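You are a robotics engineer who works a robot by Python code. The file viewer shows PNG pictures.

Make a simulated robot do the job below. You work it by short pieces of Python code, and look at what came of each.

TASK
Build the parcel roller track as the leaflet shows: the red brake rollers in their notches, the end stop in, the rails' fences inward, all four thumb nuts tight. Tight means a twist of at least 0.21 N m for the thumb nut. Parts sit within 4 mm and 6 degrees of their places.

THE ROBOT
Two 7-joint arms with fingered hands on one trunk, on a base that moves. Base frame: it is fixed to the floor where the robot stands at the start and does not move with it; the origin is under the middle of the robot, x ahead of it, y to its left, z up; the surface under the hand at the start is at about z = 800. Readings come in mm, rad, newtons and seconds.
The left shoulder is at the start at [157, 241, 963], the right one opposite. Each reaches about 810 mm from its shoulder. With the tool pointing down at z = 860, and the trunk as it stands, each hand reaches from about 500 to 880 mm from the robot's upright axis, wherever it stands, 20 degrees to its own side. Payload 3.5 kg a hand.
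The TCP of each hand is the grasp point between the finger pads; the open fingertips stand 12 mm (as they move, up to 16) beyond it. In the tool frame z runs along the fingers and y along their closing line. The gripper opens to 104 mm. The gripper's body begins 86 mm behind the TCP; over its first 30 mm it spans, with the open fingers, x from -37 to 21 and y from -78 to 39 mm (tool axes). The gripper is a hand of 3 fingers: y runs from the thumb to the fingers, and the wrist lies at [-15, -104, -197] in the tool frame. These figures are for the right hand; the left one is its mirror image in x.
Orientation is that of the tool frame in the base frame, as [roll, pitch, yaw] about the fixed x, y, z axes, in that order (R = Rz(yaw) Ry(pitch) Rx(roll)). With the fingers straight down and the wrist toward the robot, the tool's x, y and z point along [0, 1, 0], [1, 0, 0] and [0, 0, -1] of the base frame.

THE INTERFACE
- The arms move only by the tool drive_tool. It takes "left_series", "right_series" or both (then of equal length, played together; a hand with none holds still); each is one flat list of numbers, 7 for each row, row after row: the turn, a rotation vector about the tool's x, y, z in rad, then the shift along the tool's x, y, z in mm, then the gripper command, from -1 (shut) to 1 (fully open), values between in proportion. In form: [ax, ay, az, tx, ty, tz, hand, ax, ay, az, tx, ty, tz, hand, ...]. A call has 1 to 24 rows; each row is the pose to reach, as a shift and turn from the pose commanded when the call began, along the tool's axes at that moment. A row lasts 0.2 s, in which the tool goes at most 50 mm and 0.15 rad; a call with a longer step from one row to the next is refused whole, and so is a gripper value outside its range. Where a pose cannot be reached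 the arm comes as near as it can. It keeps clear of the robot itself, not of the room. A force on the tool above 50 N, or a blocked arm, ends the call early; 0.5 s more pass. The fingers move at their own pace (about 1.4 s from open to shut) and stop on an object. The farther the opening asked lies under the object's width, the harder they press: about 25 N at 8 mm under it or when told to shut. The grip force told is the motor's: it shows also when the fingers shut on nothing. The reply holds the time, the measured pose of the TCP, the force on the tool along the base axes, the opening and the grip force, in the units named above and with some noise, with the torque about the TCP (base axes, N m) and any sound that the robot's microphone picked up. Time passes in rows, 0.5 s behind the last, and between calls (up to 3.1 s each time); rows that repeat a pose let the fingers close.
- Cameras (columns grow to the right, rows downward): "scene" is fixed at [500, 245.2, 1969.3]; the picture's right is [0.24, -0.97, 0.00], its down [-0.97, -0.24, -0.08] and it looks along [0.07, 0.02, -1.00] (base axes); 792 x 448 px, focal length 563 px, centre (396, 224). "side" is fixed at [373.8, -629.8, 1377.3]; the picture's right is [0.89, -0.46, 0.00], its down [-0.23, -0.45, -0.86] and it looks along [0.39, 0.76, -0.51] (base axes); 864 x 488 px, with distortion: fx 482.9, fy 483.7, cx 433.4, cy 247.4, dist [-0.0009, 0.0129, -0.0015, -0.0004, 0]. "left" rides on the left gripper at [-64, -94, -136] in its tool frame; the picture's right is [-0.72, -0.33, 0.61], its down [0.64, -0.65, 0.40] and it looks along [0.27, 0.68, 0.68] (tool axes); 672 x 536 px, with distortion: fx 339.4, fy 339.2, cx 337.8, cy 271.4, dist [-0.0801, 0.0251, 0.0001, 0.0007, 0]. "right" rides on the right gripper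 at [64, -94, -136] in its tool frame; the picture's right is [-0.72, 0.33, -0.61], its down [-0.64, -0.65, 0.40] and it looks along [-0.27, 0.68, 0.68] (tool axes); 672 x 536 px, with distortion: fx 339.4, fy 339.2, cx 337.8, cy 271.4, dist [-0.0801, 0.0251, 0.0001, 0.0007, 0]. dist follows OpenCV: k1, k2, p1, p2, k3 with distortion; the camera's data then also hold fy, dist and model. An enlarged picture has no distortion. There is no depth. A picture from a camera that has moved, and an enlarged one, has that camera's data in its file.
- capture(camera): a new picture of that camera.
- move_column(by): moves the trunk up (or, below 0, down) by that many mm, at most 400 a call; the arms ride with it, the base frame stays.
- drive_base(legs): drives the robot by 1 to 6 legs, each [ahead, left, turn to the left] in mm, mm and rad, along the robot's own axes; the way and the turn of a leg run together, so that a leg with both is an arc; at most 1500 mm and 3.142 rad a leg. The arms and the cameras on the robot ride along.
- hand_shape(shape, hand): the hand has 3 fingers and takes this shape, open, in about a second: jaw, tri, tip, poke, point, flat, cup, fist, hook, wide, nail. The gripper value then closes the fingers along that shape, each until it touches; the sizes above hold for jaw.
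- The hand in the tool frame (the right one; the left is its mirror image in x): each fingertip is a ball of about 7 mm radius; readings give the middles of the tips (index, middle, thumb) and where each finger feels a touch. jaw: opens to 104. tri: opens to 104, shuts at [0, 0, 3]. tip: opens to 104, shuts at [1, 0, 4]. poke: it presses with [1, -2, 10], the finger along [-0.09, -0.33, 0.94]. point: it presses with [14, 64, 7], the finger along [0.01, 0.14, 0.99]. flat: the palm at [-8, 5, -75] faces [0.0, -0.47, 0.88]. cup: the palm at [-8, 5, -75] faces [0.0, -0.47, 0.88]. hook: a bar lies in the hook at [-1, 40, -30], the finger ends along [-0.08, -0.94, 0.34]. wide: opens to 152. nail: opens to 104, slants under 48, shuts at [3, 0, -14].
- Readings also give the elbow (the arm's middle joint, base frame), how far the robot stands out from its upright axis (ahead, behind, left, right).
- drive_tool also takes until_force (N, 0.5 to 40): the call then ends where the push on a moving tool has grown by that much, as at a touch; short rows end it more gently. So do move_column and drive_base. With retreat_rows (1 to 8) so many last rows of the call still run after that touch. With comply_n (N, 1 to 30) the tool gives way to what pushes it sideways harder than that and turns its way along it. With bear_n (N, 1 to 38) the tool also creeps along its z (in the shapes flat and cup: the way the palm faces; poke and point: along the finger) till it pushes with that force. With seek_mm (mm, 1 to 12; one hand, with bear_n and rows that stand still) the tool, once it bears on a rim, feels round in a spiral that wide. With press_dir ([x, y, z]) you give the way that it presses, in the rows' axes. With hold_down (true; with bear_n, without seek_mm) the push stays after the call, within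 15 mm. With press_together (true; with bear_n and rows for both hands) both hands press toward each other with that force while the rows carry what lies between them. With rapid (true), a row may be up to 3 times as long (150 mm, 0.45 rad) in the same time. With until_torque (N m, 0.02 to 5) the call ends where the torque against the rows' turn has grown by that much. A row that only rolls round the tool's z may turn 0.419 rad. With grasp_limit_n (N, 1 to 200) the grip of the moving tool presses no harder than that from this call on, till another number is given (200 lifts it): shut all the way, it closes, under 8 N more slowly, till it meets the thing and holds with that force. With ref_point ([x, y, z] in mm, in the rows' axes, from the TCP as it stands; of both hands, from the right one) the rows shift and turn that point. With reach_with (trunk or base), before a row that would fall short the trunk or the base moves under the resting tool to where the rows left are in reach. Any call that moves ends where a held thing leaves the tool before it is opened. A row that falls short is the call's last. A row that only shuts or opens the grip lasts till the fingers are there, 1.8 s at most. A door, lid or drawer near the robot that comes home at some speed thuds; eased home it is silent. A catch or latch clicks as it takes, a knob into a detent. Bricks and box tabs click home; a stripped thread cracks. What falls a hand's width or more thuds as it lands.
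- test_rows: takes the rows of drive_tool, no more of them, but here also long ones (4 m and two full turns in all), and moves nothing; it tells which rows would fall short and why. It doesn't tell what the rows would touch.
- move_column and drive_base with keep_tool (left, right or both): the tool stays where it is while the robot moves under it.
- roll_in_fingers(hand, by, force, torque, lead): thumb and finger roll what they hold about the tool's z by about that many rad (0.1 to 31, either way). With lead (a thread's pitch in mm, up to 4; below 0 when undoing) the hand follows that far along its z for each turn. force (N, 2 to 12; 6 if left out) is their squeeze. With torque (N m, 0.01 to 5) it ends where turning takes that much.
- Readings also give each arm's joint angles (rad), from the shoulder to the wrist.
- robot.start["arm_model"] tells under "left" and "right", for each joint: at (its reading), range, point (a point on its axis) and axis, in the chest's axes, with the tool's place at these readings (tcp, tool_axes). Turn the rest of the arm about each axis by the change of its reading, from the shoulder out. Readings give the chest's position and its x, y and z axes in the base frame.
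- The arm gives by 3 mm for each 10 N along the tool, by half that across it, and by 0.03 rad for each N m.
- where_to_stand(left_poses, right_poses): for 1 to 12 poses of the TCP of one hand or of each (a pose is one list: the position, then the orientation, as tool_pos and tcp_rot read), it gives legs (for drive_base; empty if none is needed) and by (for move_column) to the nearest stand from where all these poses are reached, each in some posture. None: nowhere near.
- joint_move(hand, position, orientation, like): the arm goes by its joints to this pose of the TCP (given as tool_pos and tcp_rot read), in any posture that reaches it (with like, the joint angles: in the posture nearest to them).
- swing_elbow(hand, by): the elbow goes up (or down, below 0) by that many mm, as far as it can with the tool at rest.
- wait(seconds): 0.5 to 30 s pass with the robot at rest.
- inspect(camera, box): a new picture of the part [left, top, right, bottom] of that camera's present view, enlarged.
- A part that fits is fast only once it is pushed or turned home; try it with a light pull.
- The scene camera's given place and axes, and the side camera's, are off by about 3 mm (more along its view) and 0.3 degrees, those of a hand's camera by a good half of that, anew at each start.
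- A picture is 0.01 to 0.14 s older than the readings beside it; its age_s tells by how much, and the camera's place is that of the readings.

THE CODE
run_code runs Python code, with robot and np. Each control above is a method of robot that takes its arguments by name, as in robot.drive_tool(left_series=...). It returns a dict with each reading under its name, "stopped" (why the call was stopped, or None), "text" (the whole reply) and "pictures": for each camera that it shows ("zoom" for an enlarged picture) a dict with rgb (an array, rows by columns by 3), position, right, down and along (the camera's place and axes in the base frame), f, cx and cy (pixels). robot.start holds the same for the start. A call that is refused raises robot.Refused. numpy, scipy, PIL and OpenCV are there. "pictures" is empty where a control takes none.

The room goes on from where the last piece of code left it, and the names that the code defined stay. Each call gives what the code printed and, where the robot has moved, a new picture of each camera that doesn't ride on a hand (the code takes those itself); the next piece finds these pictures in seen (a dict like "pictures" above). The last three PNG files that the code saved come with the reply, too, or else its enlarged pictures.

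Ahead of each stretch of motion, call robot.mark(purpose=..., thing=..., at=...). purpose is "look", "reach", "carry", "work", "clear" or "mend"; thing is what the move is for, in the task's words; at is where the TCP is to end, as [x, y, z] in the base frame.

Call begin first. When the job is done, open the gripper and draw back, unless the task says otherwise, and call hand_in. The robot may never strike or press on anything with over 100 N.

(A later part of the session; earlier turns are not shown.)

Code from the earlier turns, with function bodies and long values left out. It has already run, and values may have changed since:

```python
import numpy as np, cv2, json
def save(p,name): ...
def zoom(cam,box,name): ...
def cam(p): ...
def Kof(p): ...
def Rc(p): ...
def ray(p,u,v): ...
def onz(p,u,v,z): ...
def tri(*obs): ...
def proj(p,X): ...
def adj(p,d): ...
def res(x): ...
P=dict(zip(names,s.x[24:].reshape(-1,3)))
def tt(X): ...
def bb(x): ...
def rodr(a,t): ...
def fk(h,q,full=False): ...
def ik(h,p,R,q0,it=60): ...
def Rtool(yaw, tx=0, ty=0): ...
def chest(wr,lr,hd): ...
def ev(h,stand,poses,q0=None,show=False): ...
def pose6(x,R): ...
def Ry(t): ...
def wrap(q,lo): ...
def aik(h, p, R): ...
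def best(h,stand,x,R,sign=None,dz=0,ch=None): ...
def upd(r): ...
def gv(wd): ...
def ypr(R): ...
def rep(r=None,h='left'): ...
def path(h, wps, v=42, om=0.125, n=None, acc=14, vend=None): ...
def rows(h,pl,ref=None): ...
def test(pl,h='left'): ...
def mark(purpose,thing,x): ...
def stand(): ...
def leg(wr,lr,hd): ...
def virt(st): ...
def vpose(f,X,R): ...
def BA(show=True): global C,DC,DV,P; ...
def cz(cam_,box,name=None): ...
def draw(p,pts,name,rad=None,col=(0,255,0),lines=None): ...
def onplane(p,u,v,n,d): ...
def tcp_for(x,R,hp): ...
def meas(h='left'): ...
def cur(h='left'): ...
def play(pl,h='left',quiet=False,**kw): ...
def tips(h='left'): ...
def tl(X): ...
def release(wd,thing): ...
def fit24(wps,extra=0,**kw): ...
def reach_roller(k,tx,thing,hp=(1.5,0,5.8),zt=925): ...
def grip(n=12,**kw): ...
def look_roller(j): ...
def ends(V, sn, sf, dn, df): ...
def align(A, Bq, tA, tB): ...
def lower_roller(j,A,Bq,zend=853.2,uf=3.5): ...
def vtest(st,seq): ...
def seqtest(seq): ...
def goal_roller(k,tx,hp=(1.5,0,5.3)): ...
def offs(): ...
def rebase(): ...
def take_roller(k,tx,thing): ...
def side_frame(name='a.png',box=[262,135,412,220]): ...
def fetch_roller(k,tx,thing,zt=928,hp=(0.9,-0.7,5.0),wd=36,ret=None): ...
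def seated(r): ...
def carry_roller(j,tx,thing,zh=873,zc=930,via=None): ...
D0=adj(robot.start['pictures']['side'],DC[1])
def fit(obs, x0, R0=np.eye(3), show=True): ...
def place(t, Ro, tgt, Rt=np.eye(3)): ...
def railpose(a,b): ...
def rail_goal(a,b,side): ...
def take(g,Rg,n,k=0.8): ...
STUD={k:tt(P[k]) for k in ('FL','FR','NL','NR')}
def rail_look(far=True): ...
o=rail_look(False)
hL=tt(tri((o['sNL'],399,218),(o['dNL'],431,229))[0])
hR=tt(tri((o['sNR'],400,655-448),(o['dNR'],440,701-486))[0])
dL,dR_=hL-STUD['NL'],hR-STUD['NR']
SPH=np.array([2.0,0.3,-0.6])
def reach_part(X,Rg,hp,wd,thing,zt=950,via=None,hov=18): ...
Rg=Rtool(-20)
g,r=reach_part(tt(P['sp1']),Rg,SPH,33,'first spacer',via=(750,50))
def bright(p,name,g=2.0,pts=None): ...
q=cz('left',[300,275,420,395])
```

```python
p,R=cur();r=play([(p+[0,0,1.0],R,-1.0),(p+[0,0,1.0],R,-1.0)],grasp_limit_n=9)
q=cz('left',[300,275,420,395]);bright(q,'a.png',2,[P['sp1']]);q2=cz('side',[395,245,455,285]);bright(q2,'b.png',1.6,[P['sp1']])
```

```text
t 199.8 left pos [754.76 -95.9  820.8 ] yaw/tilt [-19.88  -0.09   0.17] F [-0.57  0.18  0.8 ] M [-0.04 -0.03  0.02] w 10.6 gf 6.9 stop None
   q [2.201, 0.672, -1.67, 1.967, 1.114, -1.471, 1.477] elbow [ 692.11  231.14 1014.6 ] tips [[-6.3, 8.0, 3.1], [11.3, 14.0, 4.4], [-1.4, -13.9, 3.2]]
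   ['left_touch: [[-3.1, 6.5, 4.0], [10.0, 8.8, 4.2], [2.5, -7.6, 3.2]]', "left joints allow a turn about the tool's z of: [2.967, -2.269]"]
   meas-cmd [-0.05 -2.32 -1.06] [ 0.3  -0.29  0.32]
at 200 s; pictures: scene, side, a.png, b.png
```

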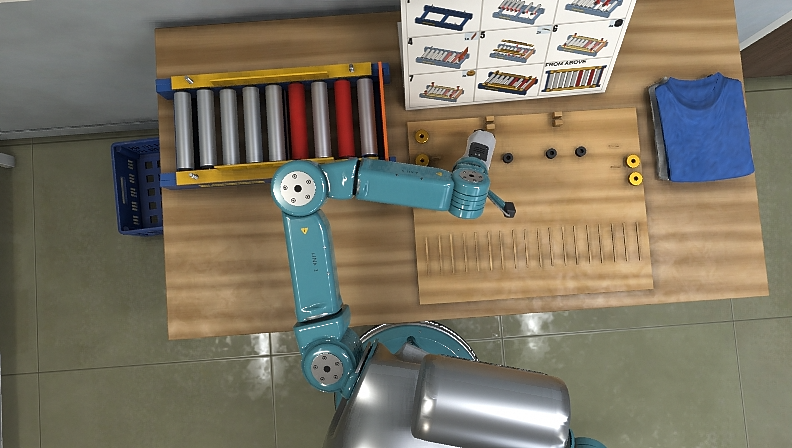

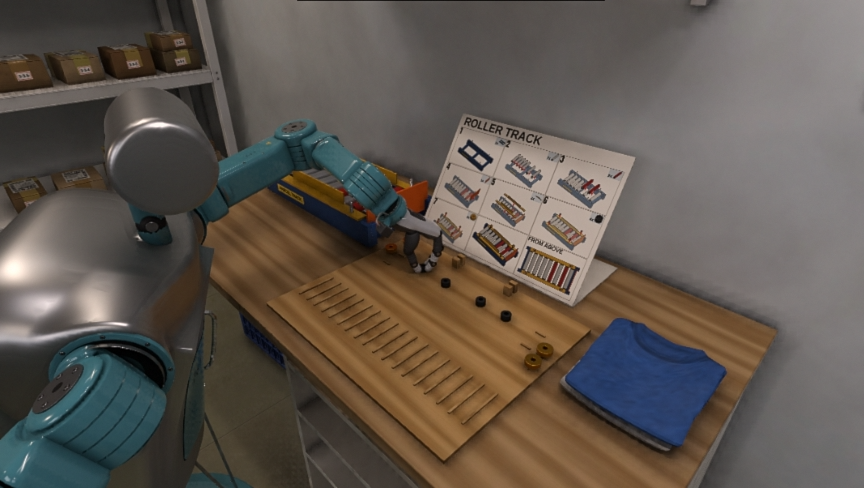

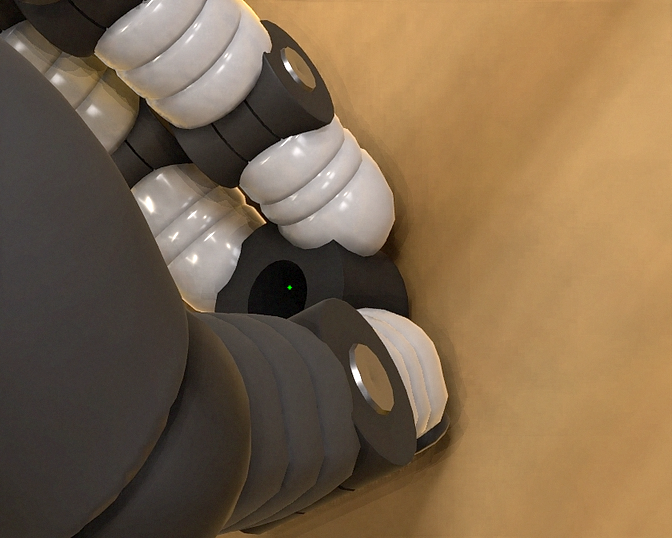

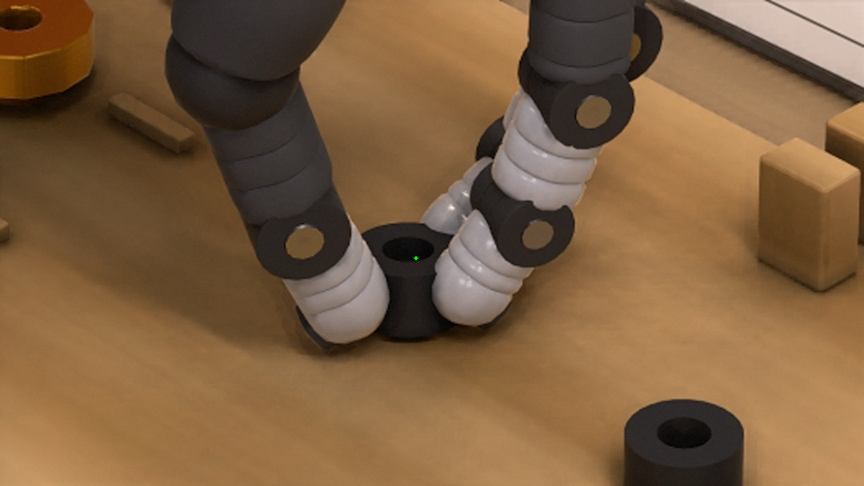

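```python
X,e=tri((q,277,297),(q2,408,250));SH=tl(X);print(SH,e)
def carry_part(stud,yaw,hp,ztop,thing,zt=945,via=None,off=(0.2,-1.8,-0.3),tx=0,ty=0):
    Rp=Rtool(yaw,tx,ty);hv=tcp_for([*STUD[stud][:2],ztop],Rp,hp)-off;c=tt(cur()[0])
    wps=[([c[0],c[1],zt+5],None,None,75)]+([([*via,zt],None if False else Rp,None,90)] if via else [])+[([hv[0],hv[1],zt],Rp,None,25),(hv,Rp)]
    pl=fit24(wps,vend=5);t=robot.test_rows(left_series=rows('left',pl[:24]))['text']
    if not t.startswith('every'): print(t);return
    mark('carry',thing,hv-[0,0,28]);return play(pl)
def stud_look(stud,dz=12):
    X=P[stud]+[0,0,dz];u,v=proj(D0,X)[0];d=cz('side',[u-22,v-12,u+22,v+13]);l=cz('left',[290,265,430,405])
    bright(d,'a.png',1.8,[P[stud]]);bright(l,'b.png',2.2,[P[stud]]);print('stud px',proj(d,P[stud])[0],proj(l,P[stud])[0]);return d,l
r=carry_part('FL',-10,SH,910,'spacer to the far left stud',via=(780,150))
if r: d_,l_=stud_look('FL')
```

```text
[4.17 1.04 0.85] [0.04, 0.04]
t 204.9 left pos [940.29 462.83 911.8 ] yaw/tilt [-9.74 -0.09  0.11] F [-0.32 -0.    0.2 ] M [-0.04  0.    0.  ] w 9.1 gf 8.9 stop None
   q [2.262, 1.436, -1.311, 0.885, 1.403, -1.4, -0.272] elbow [590.33 435.78 997.7 ] tips [[-5.6, 8.5, 4.1], [11.0, 13.0, 3.9], [0.2, -13.1, 3.0]]
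   ['left_touch: [[-4.0, 6.8, 3.7], [10.0, 8.4, 3.7], [1.9, -7.7, 2.2]]', "left joints allow a turn about the tool's z of: [0.349, -1.745]"]
   meas-cmd [-0.96  0.13  0.65] [ 0.1  -0.11  0.26]
stud px [444.85 302.88] [364.2  315.98]
at 205 s; pictures: scene, side, a.png, b.png
```

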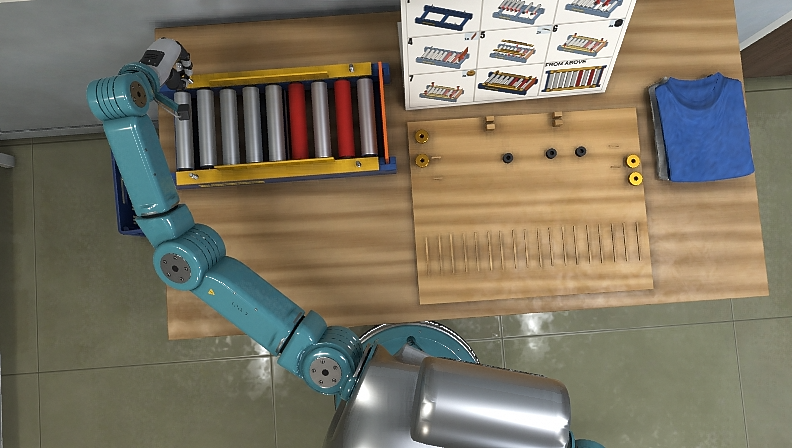

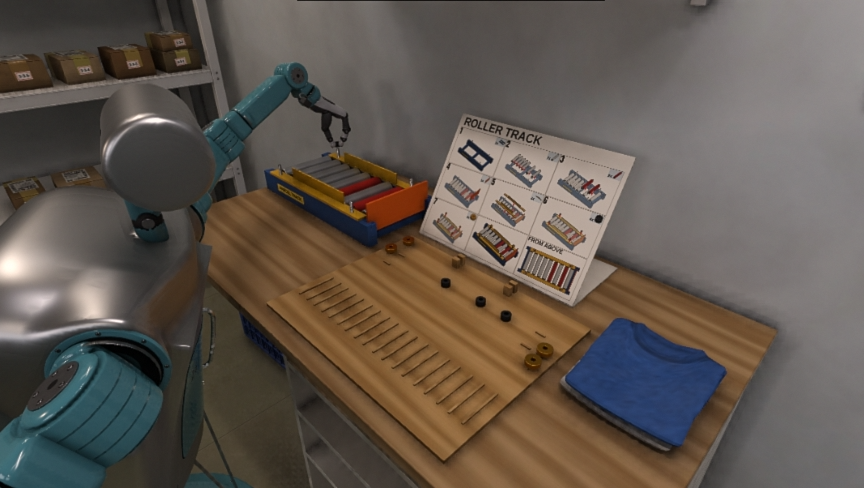

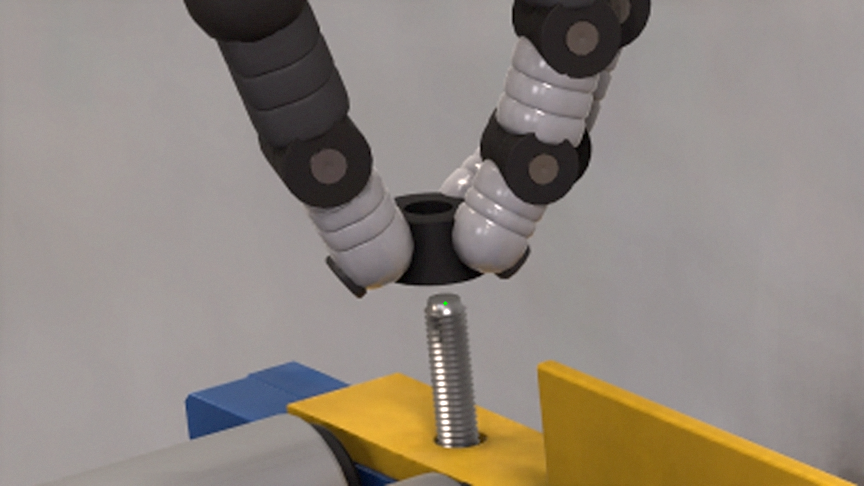

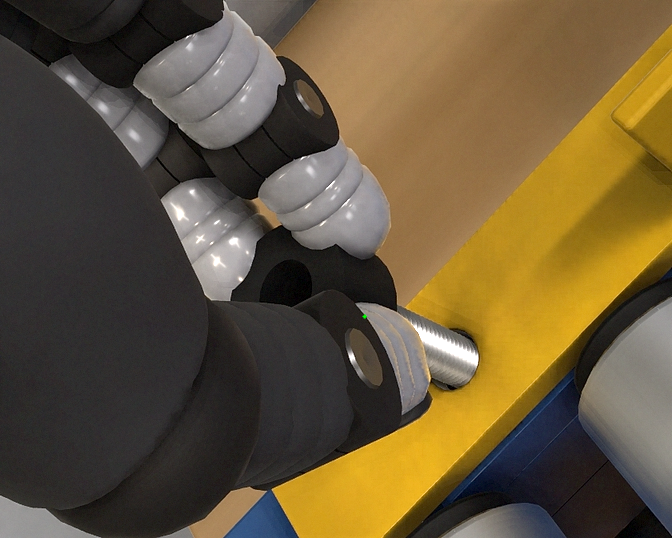

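```python
X,e=tri((d_,429,207),(l_,286,287));print(tt(X),tt(X)-STUD['FL'],e,tl(X))
for z in (865.4,866.4): print(proj(l_,bb([*STUD['FL'][:2],z]))[0],proj(d_,bb([*STUD['FL'][:2],z]))[0])
def circ(c,rad,R=np.eye(3)):
    a=np.linspace(0,2*np.pi,40);return np.array([bb(np.array(c)+R@[rad*np.cos(t),rad*np.sin(t),0]) for t in a])
def overlay(p,name,lines,g=2.0,col=(0,255,0)):
    q=dict(p);q['rgb']=np.clip(255*(np.asarray(p['rgb'])/255.*g)**0.8,0,255);draw(q,np.zeros((0,3)),name,lines=lines,col=col)
s=STUD['FL'];x=tt(X)
ln=[circ(x,4.5),circ(x,10),circ(x-[0,0,12.8],10),circ([s[0],s[1],865.4],5),circ([s[0],s[1],865.4],4),circ([s[0],s[1],892.3],3)]
overlay(d_,'a.png',ln,1.8);overlay(l_,'b.png',ln,2.2)
```

```text
[942.59 465.57 911.03] [-0.61  0.74 18.72] [0.26, 0.26] [3.09 1.8  0.78]
[457.03 357.71] [458.53 439.36]
[453.87 356.29] [458.03 434.34]
at 205 s; pictures: a.png, b.png
```

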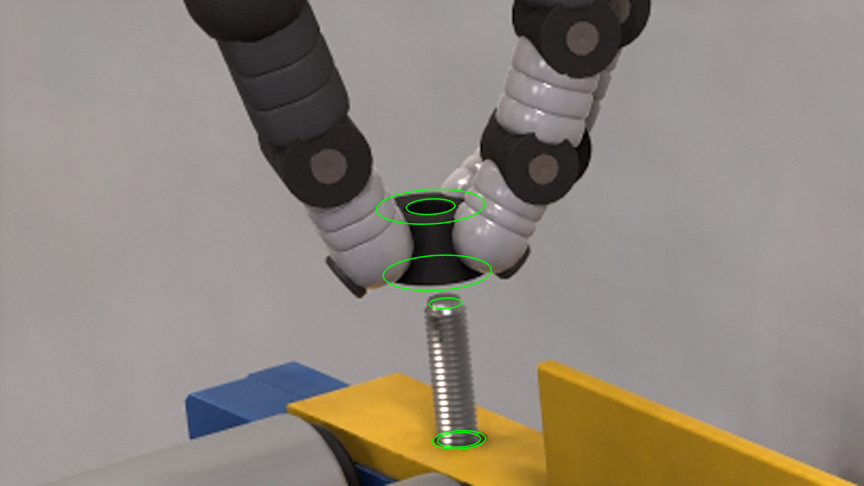

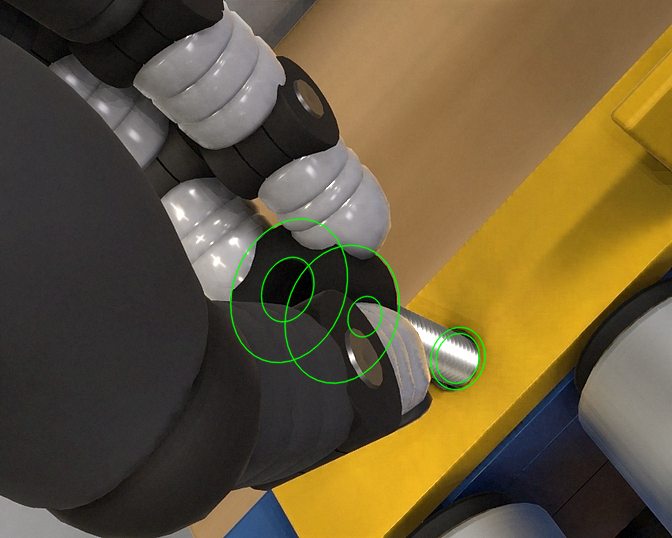

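```python
def lower_part(X,stud,ztop_end,uf=3,k=0.9):
    x=tt(X);c=tt(cur()[0]);m=np.r_[k*(STUD[stud][:2]-x[:2]),0];dz=x[2]-ztop_end
    pl=path('left',[(c+m+[0,0,-2.5],None),(c+m+[0,0,-dz],None)],v=4.5,acc=0.9,vend=1.5)
    return play(pl,until_force=uf)
r=lower_part(X,'FL',881);d_,l_=stud_look('FL',-5)
```

```text
t 206.9 left pos [940.45 460.36 881.1 ] yaw/tilt [-9.74 -0.09  0.11] F [1.26 0.65 1.  ] M [ 0.01 -0.01 -0.01] w 9.1 gf 9.2 stop None
   q [2.169, 1.489, -1.34, 0.955, 1.473, -1.307, -0.244] elbow [583.12 443.44 985.6 ] tips [[-5.6, 8.5, 4.1], [11.0, 13.0, 3.9], [0.2, -13.1, 3.0]]
   ['left_touch: [[-3.9, 6.8, 4.2], [9.8, 10.0, 4.2], [2.2, -7.9, 3.0]]', "left joints allow a turn about the tool's z of: [0.349, -1.92]"]
   meas-cmd [-1.36 -1.66 -0.02] [ 0.1  -0.11  0.26]
stud px [444.85 224.18] [241.88 265.09]
at 207 s; pictures: scene, side, a.png, b.png
```

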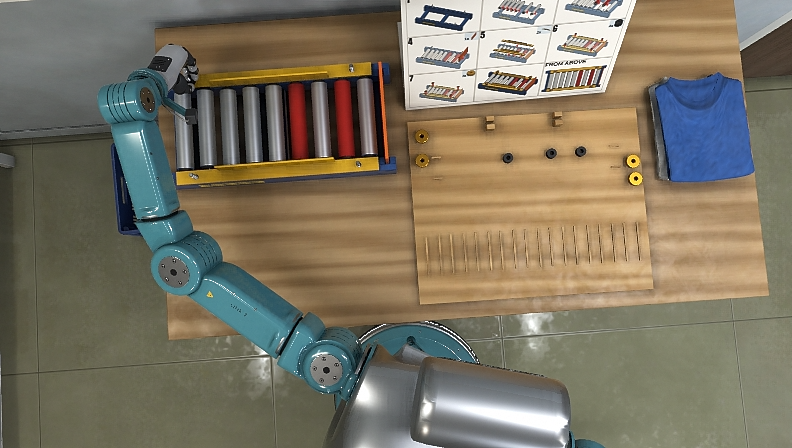

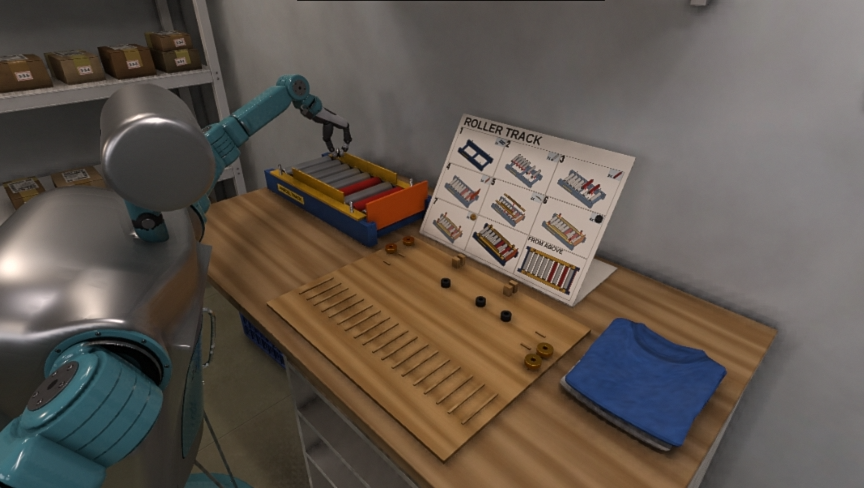

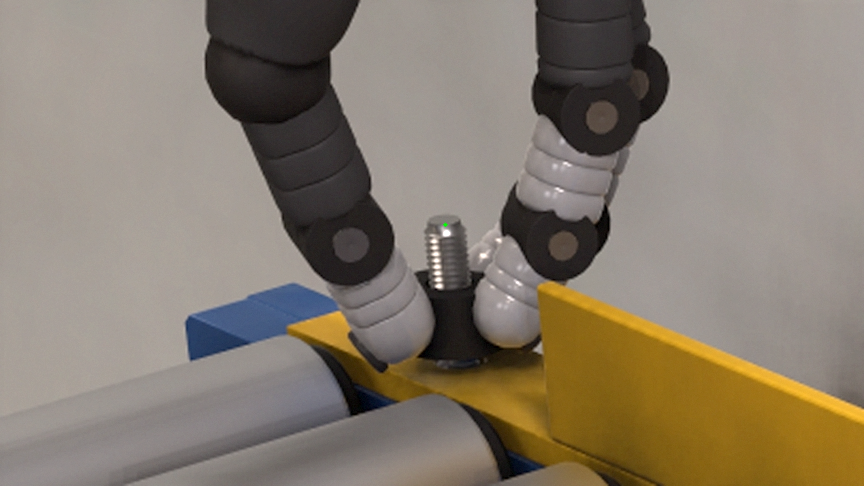

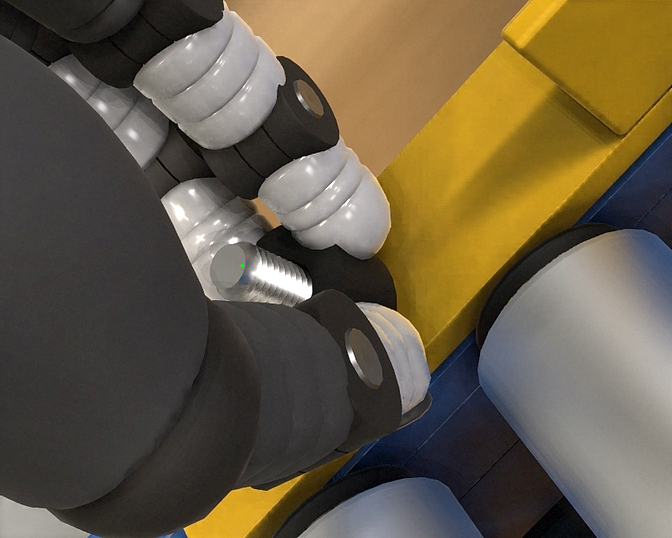

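```python
SPH=np.array([2.6,0.6,2.4]);SH=np.array([3.2,1.3,1.8])
def spacer_cycle(sp,stud,yaw_pick,yaw_place,thing,via1,via2):
    Rg=Rtool(yaw_pick);g,r=reach_part(tt(P[sp]),Rg,SPH,31,thing,via=via1,zt=940)
    if r is None or r['stopped']: return
    r=take(g,Rg,10,k=0.9)
    if r['left_finger_force']<6: r=upd(robot.wait(seconds=0.6));rep(r)
    if not(r['left_finger_force']>6 and 6<r['left_grip_width']<20): print('grip?');return
    print('in hand',tl(P[sp]))
    return carry_part(stud,yaw_place,SH,911,thing+' to its stud',via=via2)
r=release(25,'first spacer')
r=spacer_cycle('sp2','NL',-20,-15,'second spacer',(800,100),(740,150))
if r: d_,l_=stud_look('NL')
```

```text
t 213.2 left pos [ 752.22 -166.71  838.  ] yaw/tilt [-19.66  -0.15   0.06] F [ 0.42 -0.34  0.5 ] M [0.03 0.01 0.05] w 30.0 gf 0.0 stop None
   q [2.08, 0.435, -1.513, 1.719, 1.054, -1.569, 1.417] elbow [ 694.72  160.99 1003.4 ] tips [[-5.8, 23.3, 4.2], [10.5, 23.1, 4.2], [-0.7, -23.2, 2.9]]
   ["left joints allow a turn about the tool's z of: [2.269, -1.745]"]
   meas-cmd [ 1.44 -1.14 -1.33] [ 0.   -0.16  0.34]
t 215.8 left pos [ 751.62 -164.63  821.  ] yaw/tilt [-20.23  -0.21   0.  ] F [-0.12 -0.38  0.5 ] M [0.01 0.01 0.01] w 10.6 gf 7.3 stop None
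   q [2.068, 0.445, -1.548, 1.738, 1.037, -1.536, 1.436] elbow [693.18 162.74 998.8 ] tips [[-5.6, 11.4, 4.3], [11.5, 14.6, 4.7], [-1.0, -14.2, 4.1]]
   ['left_mean force: [-0.13, -0.23, 0.26]', 'left_touch: [[-2.5, 7.6, 4.4], [8.7, 8.4, 4.4], [0.8, -9.1, 2.8]]', 'right_mean force: [-0.1, 0.16, -0.06]', "left joints allow a turn about the tool's z of: [2.443, -1.745]"]
   meas-cmd [ 2.15 -0.08 -1.53] [-0.07 -0.34  0.08]
in hand [1.42 0.11 2.07]
t 221.0 left pos [748.28 461.69 912.4 ] yaw/tilt [-15.07   0.03   0.29] F [-0.29  0.41  0.  ] M [ 0.02 -0.02  0.  ] w 10.7 gf 6.9 stop None
   q [2.374, 2.039, -1.244, 1.742, 1.552, -1.642, -0.098] elbow [436.5  502.32 929.4 ] tips [[-6.5, 10.2, 4.2], [11.7, 13.3, 4.4], [0.2, -13.9, 2.8]]
   ['left_touch: [[-3.0, 6.3, 4.4], [9.1, 8.9, 4.1], [1.0, -9.0, 2.1]]', "left joints allow a turn about the tool's z of: [1.047, -3.665]"]
   meas-cmd [-0.57 -1.99 -0.7 ] [ 0.29 -0.04 -0.07]
stud px [458.62 311.69] [362.05 312.96]
at 221 s; pictures: scene, side, a.png, b.png
```

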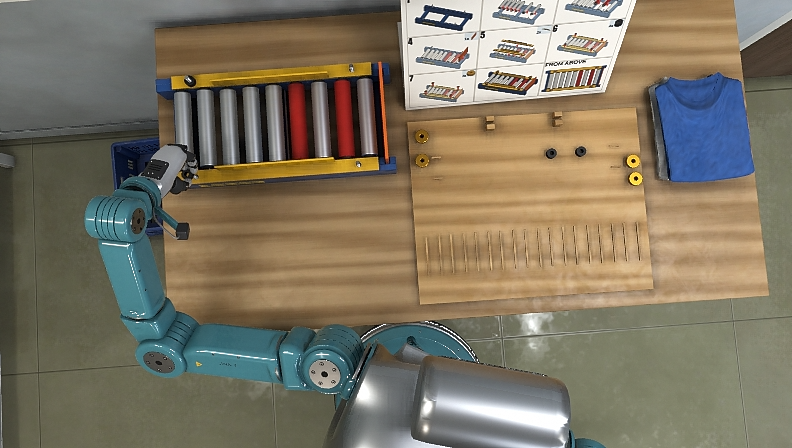

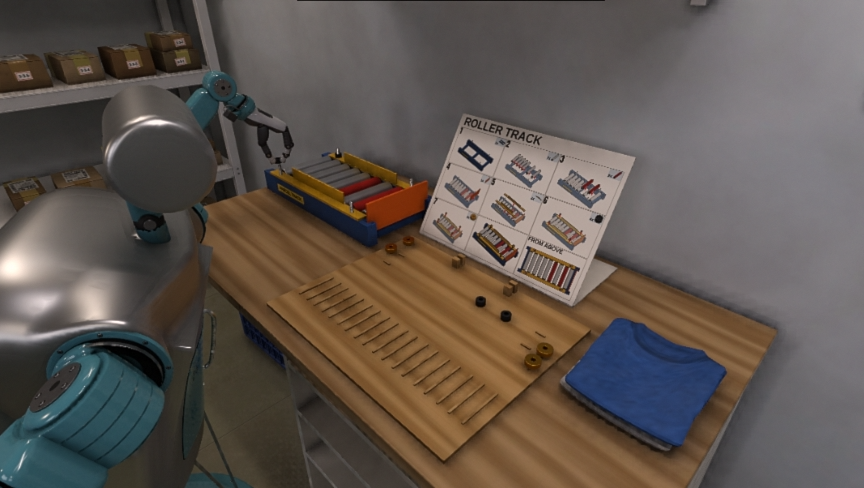

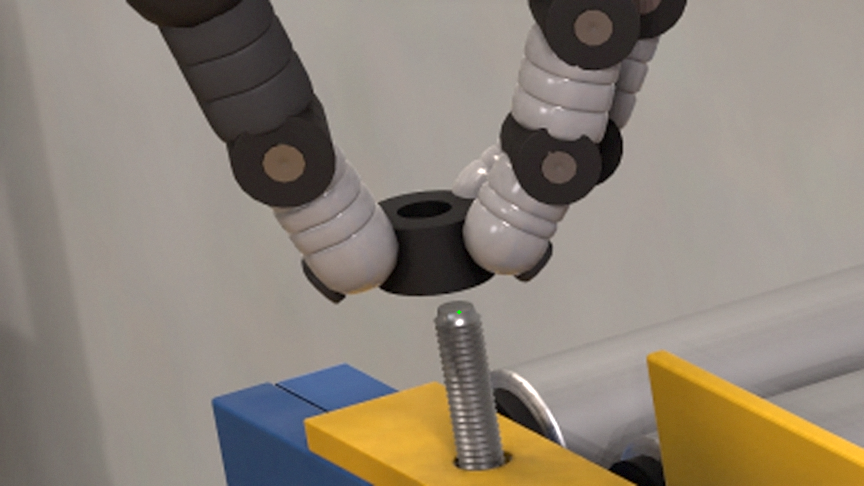

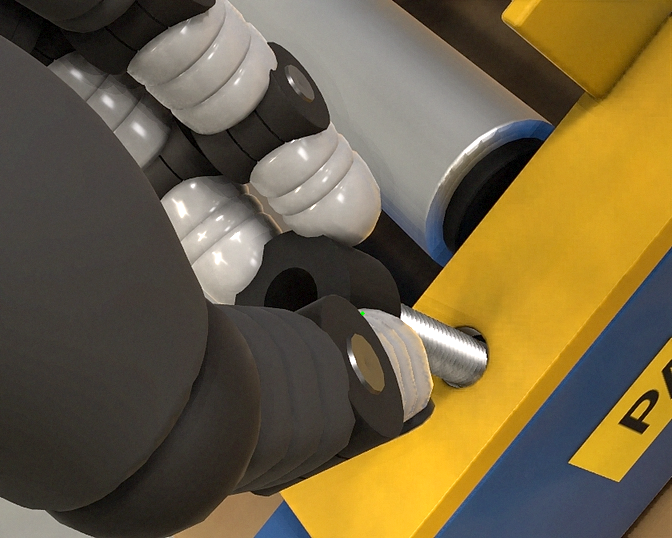

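```python
X,e=tri((d_,425+2.3,209),(l_,291,295));print(tt(X),tt(X)-STUD['NL'],e,tl(X),proj(l_,bb([*STUD['NL'][:2],865.4]))[0])
r=lower_part(X,'NL',881.5);d_,l_=stud_look('NL',-5)
```

```text
[748.84 465.54 911.09] [-2.29  0.9  18.84] [0.19, 0.19] [ 3.85 -0.45  1.33] [455.01 354.78]
t 223.0 left pos [750.18 461.08 884.8 ] yaw/tilt [-15.07   0.03   0.29] F [-0.37 -1.14 -0.1 ] M [-0.04 -0.04 -0.03] w 10.7 gf 7.0 stop None
   q [2.37, 2.093, -1.333, 1.78, 1.55, -1.548, -0.108] elbow [422.76 503.68 921.5 ] tips [[-6.5, 10.2, 4.2], [11.7, 13.3, 4.4], [0.2, -13.9, 2.8]]
   ['left_touch: [[-3.2, 6.2, 4.7], [8.1, 9.7, 3.3], [2.0, -9.3, 2.8]]', "left joints allow a turn about the tool's z of: [1.222, -3.665]"]
   meas-cmd [-0.73 -1.79  1.29] [ 0.29 -0.04 -0.07]
stud px [441.92 216.99] [251.64 274.4 ]
at 223 s; pictures: scene, side, a.png, b.png
```

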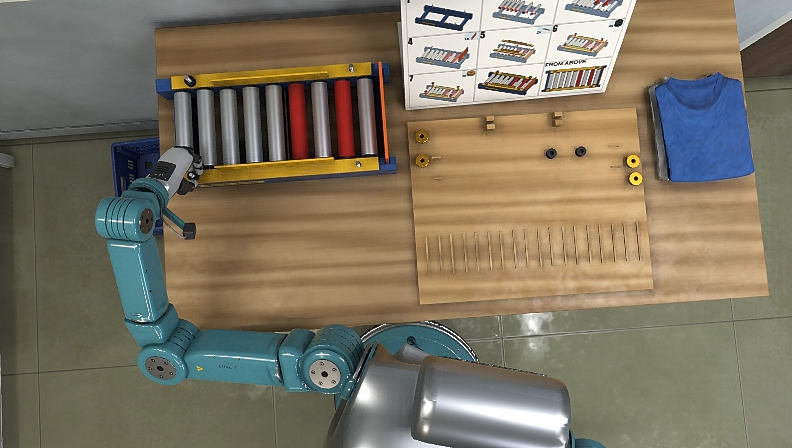

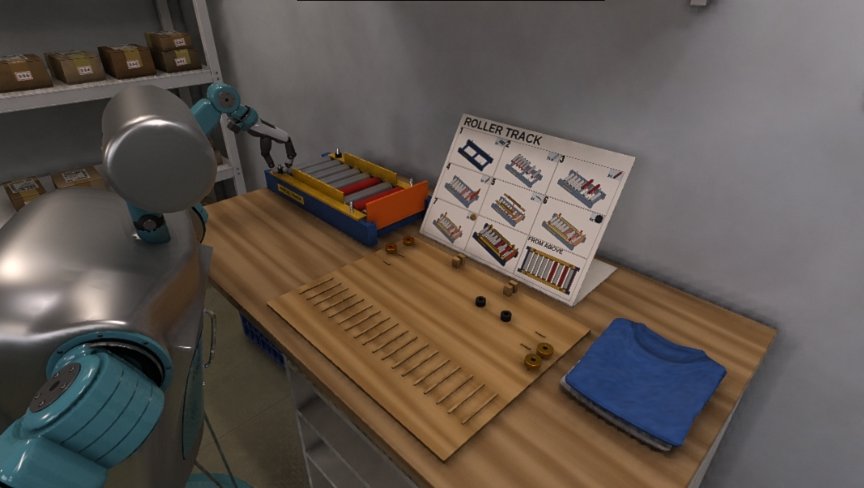

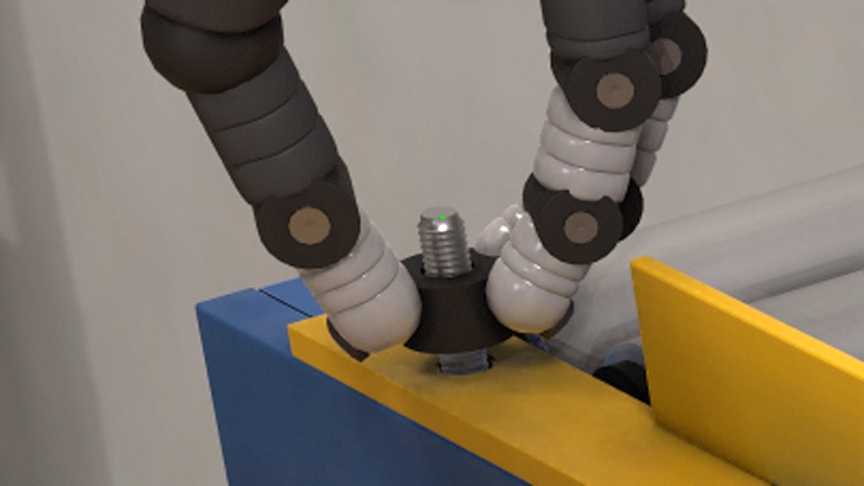

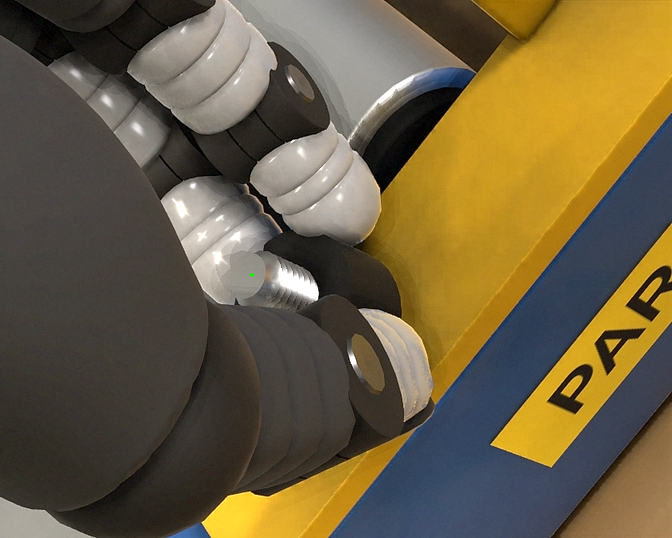

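```python
SH=np.array([3.4,0.3,1.4])
r=release(25,'second spacer')
r=spacer_cycle('sp3','FR',-25,-15,'third spacer',(740,60),(810,90))
if r: d_,l_=stud_look('FR')
```

```text
t 229.4 left pos [ 754.71 -256.88  837.3 ] yaw/tilt [-24.93  -0.15   0.23] F [-0.19  0.38 -0.1 ] M [ 0.02 -0.01 -0.04] w 29.6 gf 0.0 stop None
   q [2.08, 0.155, -1.538, 1.321, 1.065, -1.44, 1.251] elbow [ 664.23   78.98 1008.2 ] tips [[-6.3, 22.2, 3.4], [11.7, 22.9, 4.2], [0.5, -22.6, 3.2]]
   ["left joints allow a turn about the tool's z of: [1.571, -1.047]"]
   meas-cmd [ 1.07 -1.03 -1.95] [ 0.15 -0.23  0.07]
t 231.7 left pos [ 755.15 -257.12  822.6 ] yaw/tilt [-24.93  -0.15   0.23] F [ 0.07 -0.44 -0.3 ] M [0.   0.   0.01] w 10.8 gf 7.3 stop None
   q [2.075, 0.162, -1.573, 1.342, 1.061, -1.414, 1.283] elbow [ 668.7   82.8 1003.4] tips [[-6.1, 11.4, 3.5], [11.3, 15.0, 4.1], [-0.1, -13.9, 2.9]]
   ['left_mean force: [0.12, -0.02, 0.19]', 'left_touch: [[-3.0, 6.8, 4.0], [10.0, 10.6, 4.2], [2.0, -7.5, 2.6]]', 'right_mean force: [0.03, -0.16, -0.17]', "left joints allow a turn about the tool's z of: [1.745, -1.047]"]
   meas-cmd [ 2.47 -2.21 -0.41] [ 0.28 -0.44  0.14]
in hand [ 3.11 -1.32  3.76]
t 236.2 left pos [942.24 139.71 913.2 ] yaw/tilt [-14.61   0.03   0.46] F [-0.03  0.22 -0.7 ] M [0.02 0.   0.03] w 9.2 gf 10.7 stop None
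   q [2.162, 1.108, -1.4, 1.452, 1.265, -1.395, 0.565] elbow [ 654.96  356.35 1010.4 ] tips [[-6.9, 10.7, 3.0], [11.0, 14.0, 3.8], [-0.1, -13.9, 2.9]]
   ['left_touch: [[-2.7, 7.0, 3.3], [9.9, 10.3, 4.1], [1.8, -7.2, 3.1]]', "left joints allow a turn about the tool's z of: [1.222, -1.745]"]
   meas-cmd [ 0.6  -1.33  0.5 ] [ 0.45 -0.08  0.39]
stud px [439.55 309.94] [370.39 315.88]
at 236 s; pictures: scene, side, a.png, b.png
```

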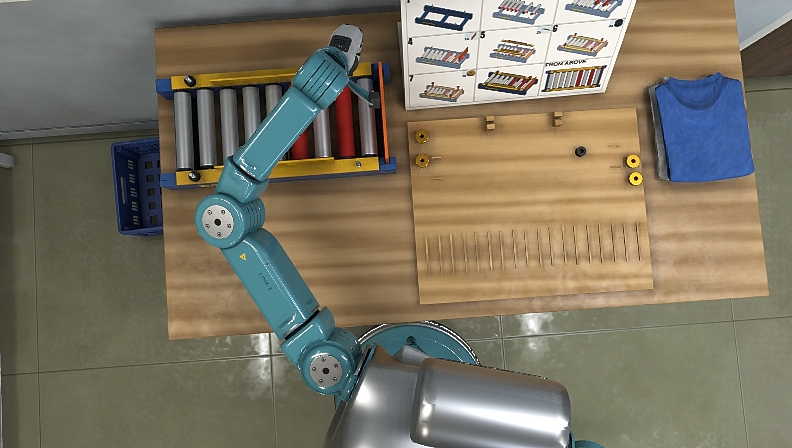

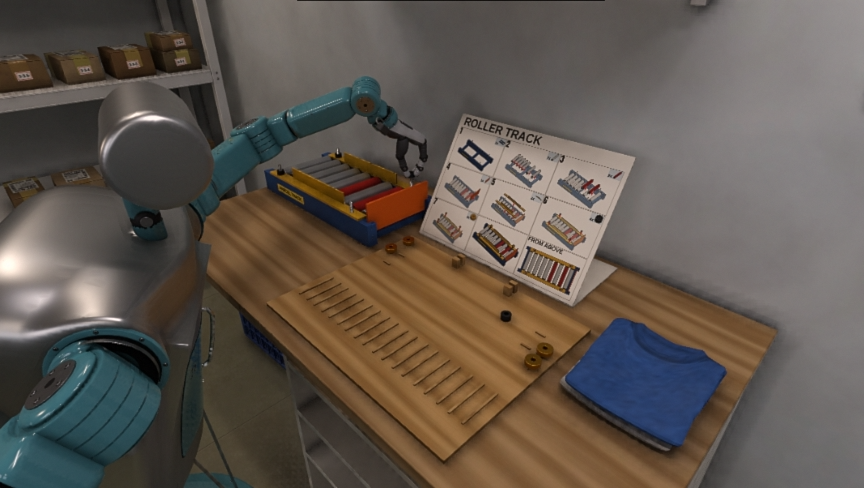

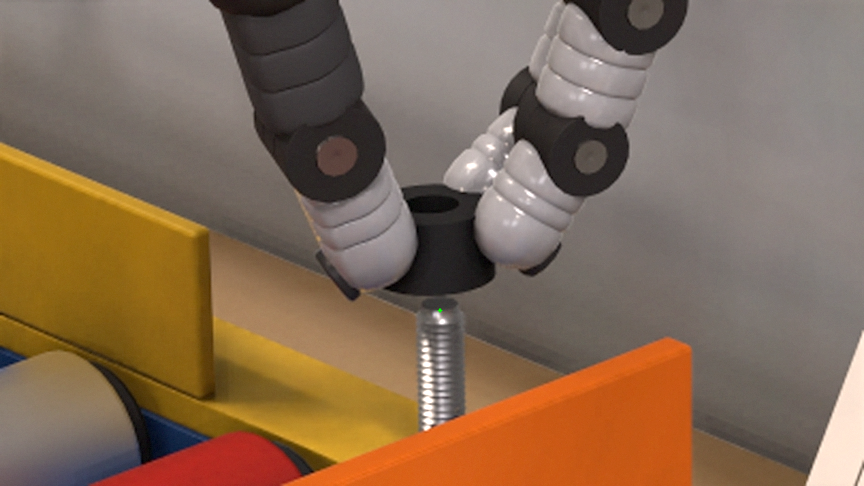

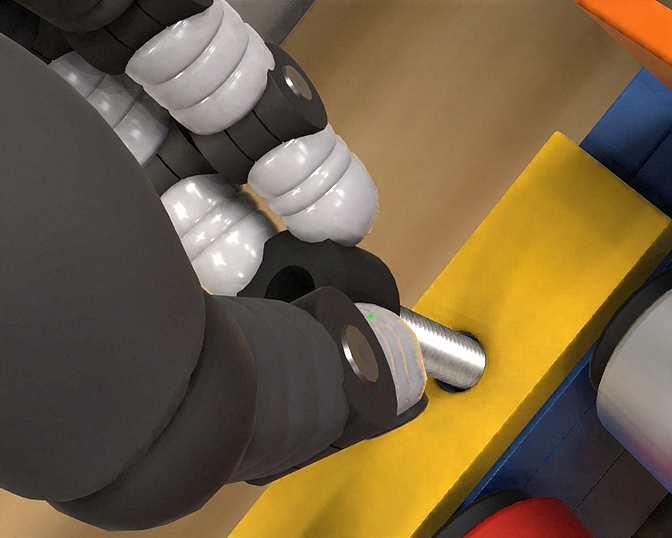

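```python
X,e=tri((d_,434,204),(l_,290,292));print(tt(X),tt(X)-STUD['FR'],e,tl(X),proj(l_,bb([*STUD['FR'][:2],865.4]))[0])
r=lower_part(X,'FR',881);l2=cz('left',[290,265,430,405]);bright(l2,'c.png',2.2)
if not r['stopped'] and r['left_ft_force'][2]<2:
    r=release(25,'third spacer')
    c=tt(cur()[0])
    r=spacer_cycle('sp4','NR',-35,-25,'fourth spacer',(810,90),None)
    if r: d_,l_=stud_look('NR')
```

```text
[943.45 144.03 909.93] [ 0.44  1.58 17.65] [0.22, 0.22] [4.46 0.08 3.3 ] [464.21 357.82]
t 238.2 left pos [941.68 138.62 883.6 ] yaw/tilt [-14.73  -0.09   0.34] F [-0.41 -0.29  0.3 ] M [ 0.    0.01 -0.04] w 10.2 gf 10.1 stop None
   q [2.101, 1.134, -1.407, 1.496, 1.243, -1.337, 0.6] elbow [651.07 362.22 997.4 ] tips [[-6.9, 10.7, 3.0], [12.7, 14.3, 4.1], [1.2, -12.2, 2.8]]
   ['left_touch: [[-2.6, 6.8, 3.2], [10.2, 9.2, 4.2], [1.9, -8.0, 3.5]]', "left joints allow a turn about the tool's z of: [1.222, -1.92]"]
   meas-cmd [ 0.43 -0.99 -0.17] [ 0.31 -0.18  0.27]
t 243.8 left pos [ 754.8  -317.18  838.2 ] yaw/tilt [-34.67   0.15   0.17] F [ 0.44  0.07 -0.8 ] M [ 0.01 -0.01 -0.02] w 29.2 gf 0.1 stop None
   q [2.082, -0.037, -1.531, 0.99, 1.127, -1.288, 0.977] elbow [ 637.71   27.73 1006.5 ] tips [[-5.8, 21.2, 3.5], [11.4, 21.8, 3.4], [0.5, -23.0, 3.0]]
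   ["left joints allow a turn about the tool's z of: [1.047, -0.698]"]
   meas-cmd [ 1.77 -0.56 -1.13] [0.23 0.02 0.33]
t 246.0 left pos [ 752.83 -318.76  821.8 ] yaw/tilt [-35.18   0.15   0.11] F [-0.57  0.18  0.2 ] M [ 0.04 -0.02 -0.01] w 11.9 gf 8.2 stop None
   q [2.053, -0.024, -1.539, 1.018, 1.105, -1.269, 0.993] elbow [639.3   29.74 996.  ] tips [[-5.4, 9.2, 4.0], [9.8, 13.0, 3.6], [-0.1, -18.1, 2.5]]
   ['left_mean force: [0.06, 0.15, 0.22]', 'left_touch: [[-2.0, 5.5, 3.7], [8.7, 7.1, 4.1], [1.9, -12.7, 2.8]]', 'right_mean force: [-0.12, 0.06, -0.05]', "left joints allow a turn about the tool's z of: [1.047, -0.698]"]
   meas-cmd [ 1.39 -2.64 -0.55] [0.38 0.08 0.12]
in hand [ 4.46 -0.46  2.88]
t 250.4 left pos [748.   139.18 912.1 ] yaw/tilt [-24.75   0.21   0.29] F [-0.48  0.47 -0.1 ] M [-0.02  0.03 -0.01] w 12.0 gf 9.8 stop None
   q [2.208, 1.454, -1.276, 2.255, 1.445, -1.557, 0.845] elbow [586.21 438.99 993.2 ] tips [[-6.7, 8.0, 3.2], [9.8, 13.0, 3.6], [0.4, -15.2, 2.5]]
   ['left_touch: [[-1.8, 6.1, 2.8], [9.5, 9.1, 4.1], [1.8, -9.9, 3.2]]', "left joints allow a turn about the tool's z of: [3.491, -2.269]"]
   meas-cmd [-1.07 -1.8  -0.6 ] [0.35 0.07 0.25]
stud px [447.61 317.93] [376.18 328.01]
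at 250 s; pictures: scene, side, c.png, a.png, b.png
```

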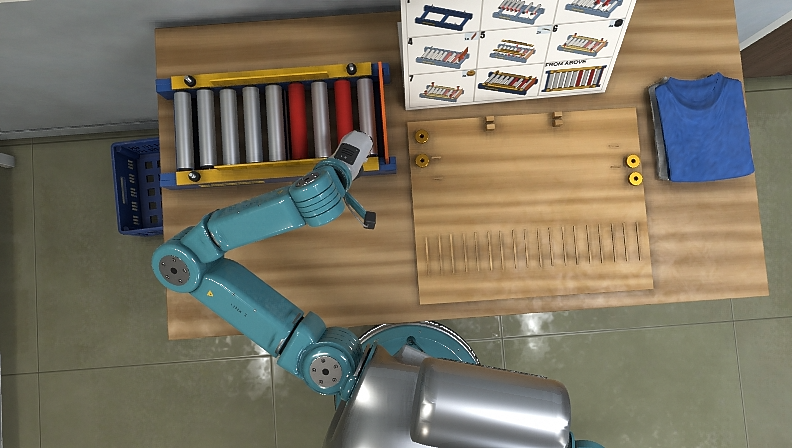

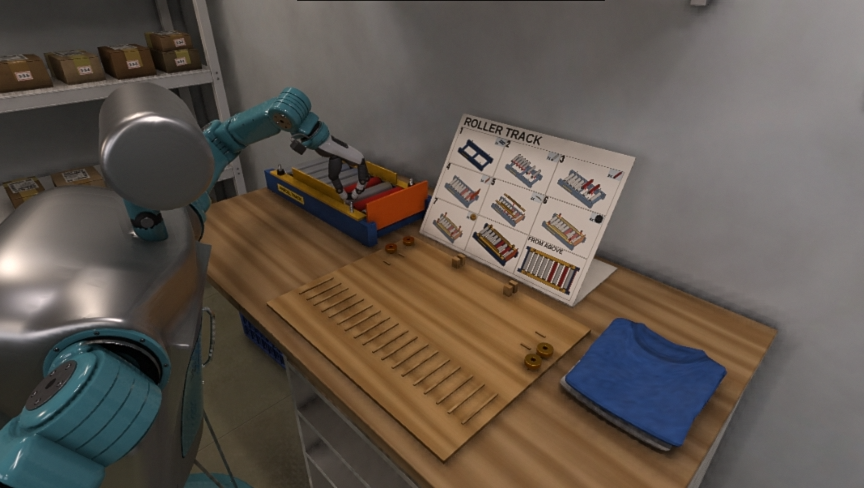

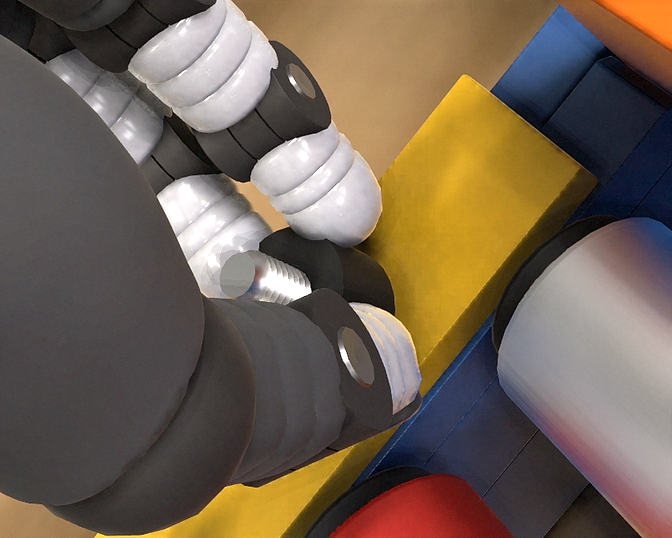

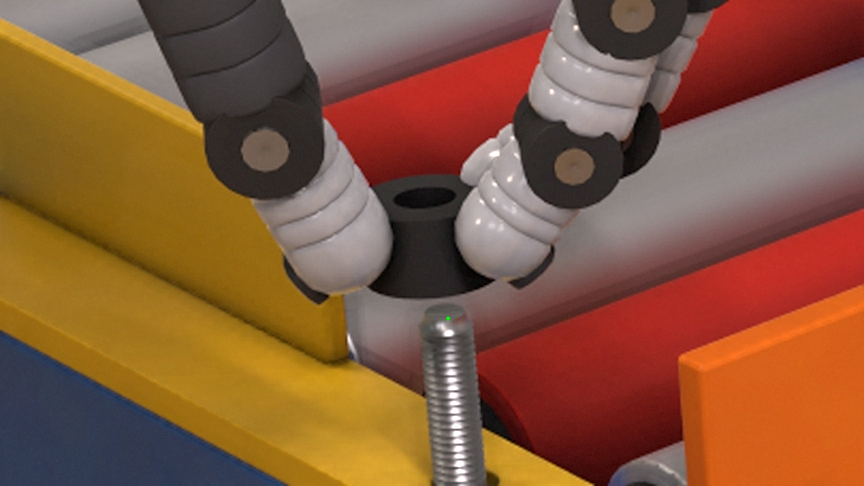

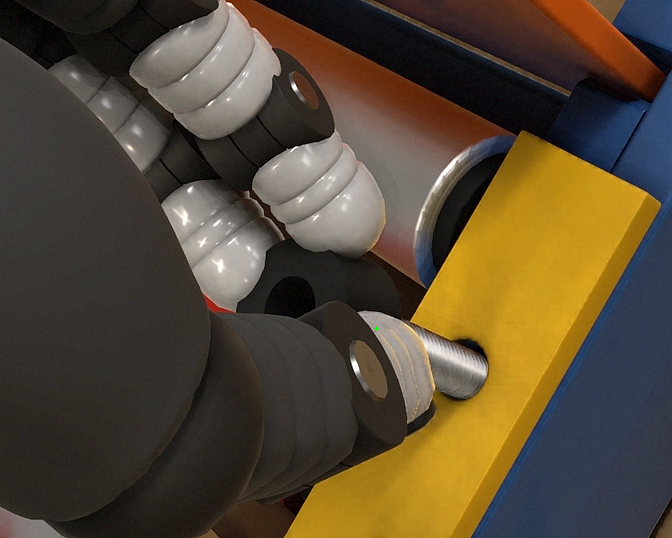

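```python
X,e=tri((d_,423+2,197),(l_,290,303));print(tt(X),tt(X)-STUD['NR'],e,tl(X),proj(l_,bb([*STUD['NR'][:2],865.4]))[0])
r=lower_part(X,'NR',881);l2=cz('left',[290,265,430,405]);bright(l2,'c.png',2.2)
n1=cz('side',[520,337,560,373]);bright(n1,'a.png',2);n2=cz('side',[380,230,420,258]);bright(n2,'b.png',2)
```

```text
[750.55 143.78 911.83] [-0.43  1.64 19.45] [0.51, 0.51] [5.24 0.39 0.3 ] [469.23 368.39]
t 252.4 left pos [749.75 138.41 881.7 ] yaw/tilt [-24.87   0.21   0.29] F [ 0.51 -0.69  0.2 ] M [0.04 0.01 0.02] w 11.2 gf 6.8 stop None
   q [2.133, 1.494, -1.314, 2.306, 1.374, -1.473, 0.869] elbow [576.27 445.33 987.9 ] tips [[-6.5, 9.2, 2.8], [11.1, 12.4, 3.7], [0.4, -15.2, 2.5]]
   ['left_touch: [[-2.5, 5.9, 3.1], [8.9, 8.0, 3.9], [2.8, -9.5, 3.1]]', "left joints allow a turn about the tool's z of: [3.665, -2.269]"]
   meas-cmd [ 0.29 -1.1  -0.17] [0.35 0.07 0.13]
at 252 s; pictures: scene, side, c.png, a.png, b.png
```

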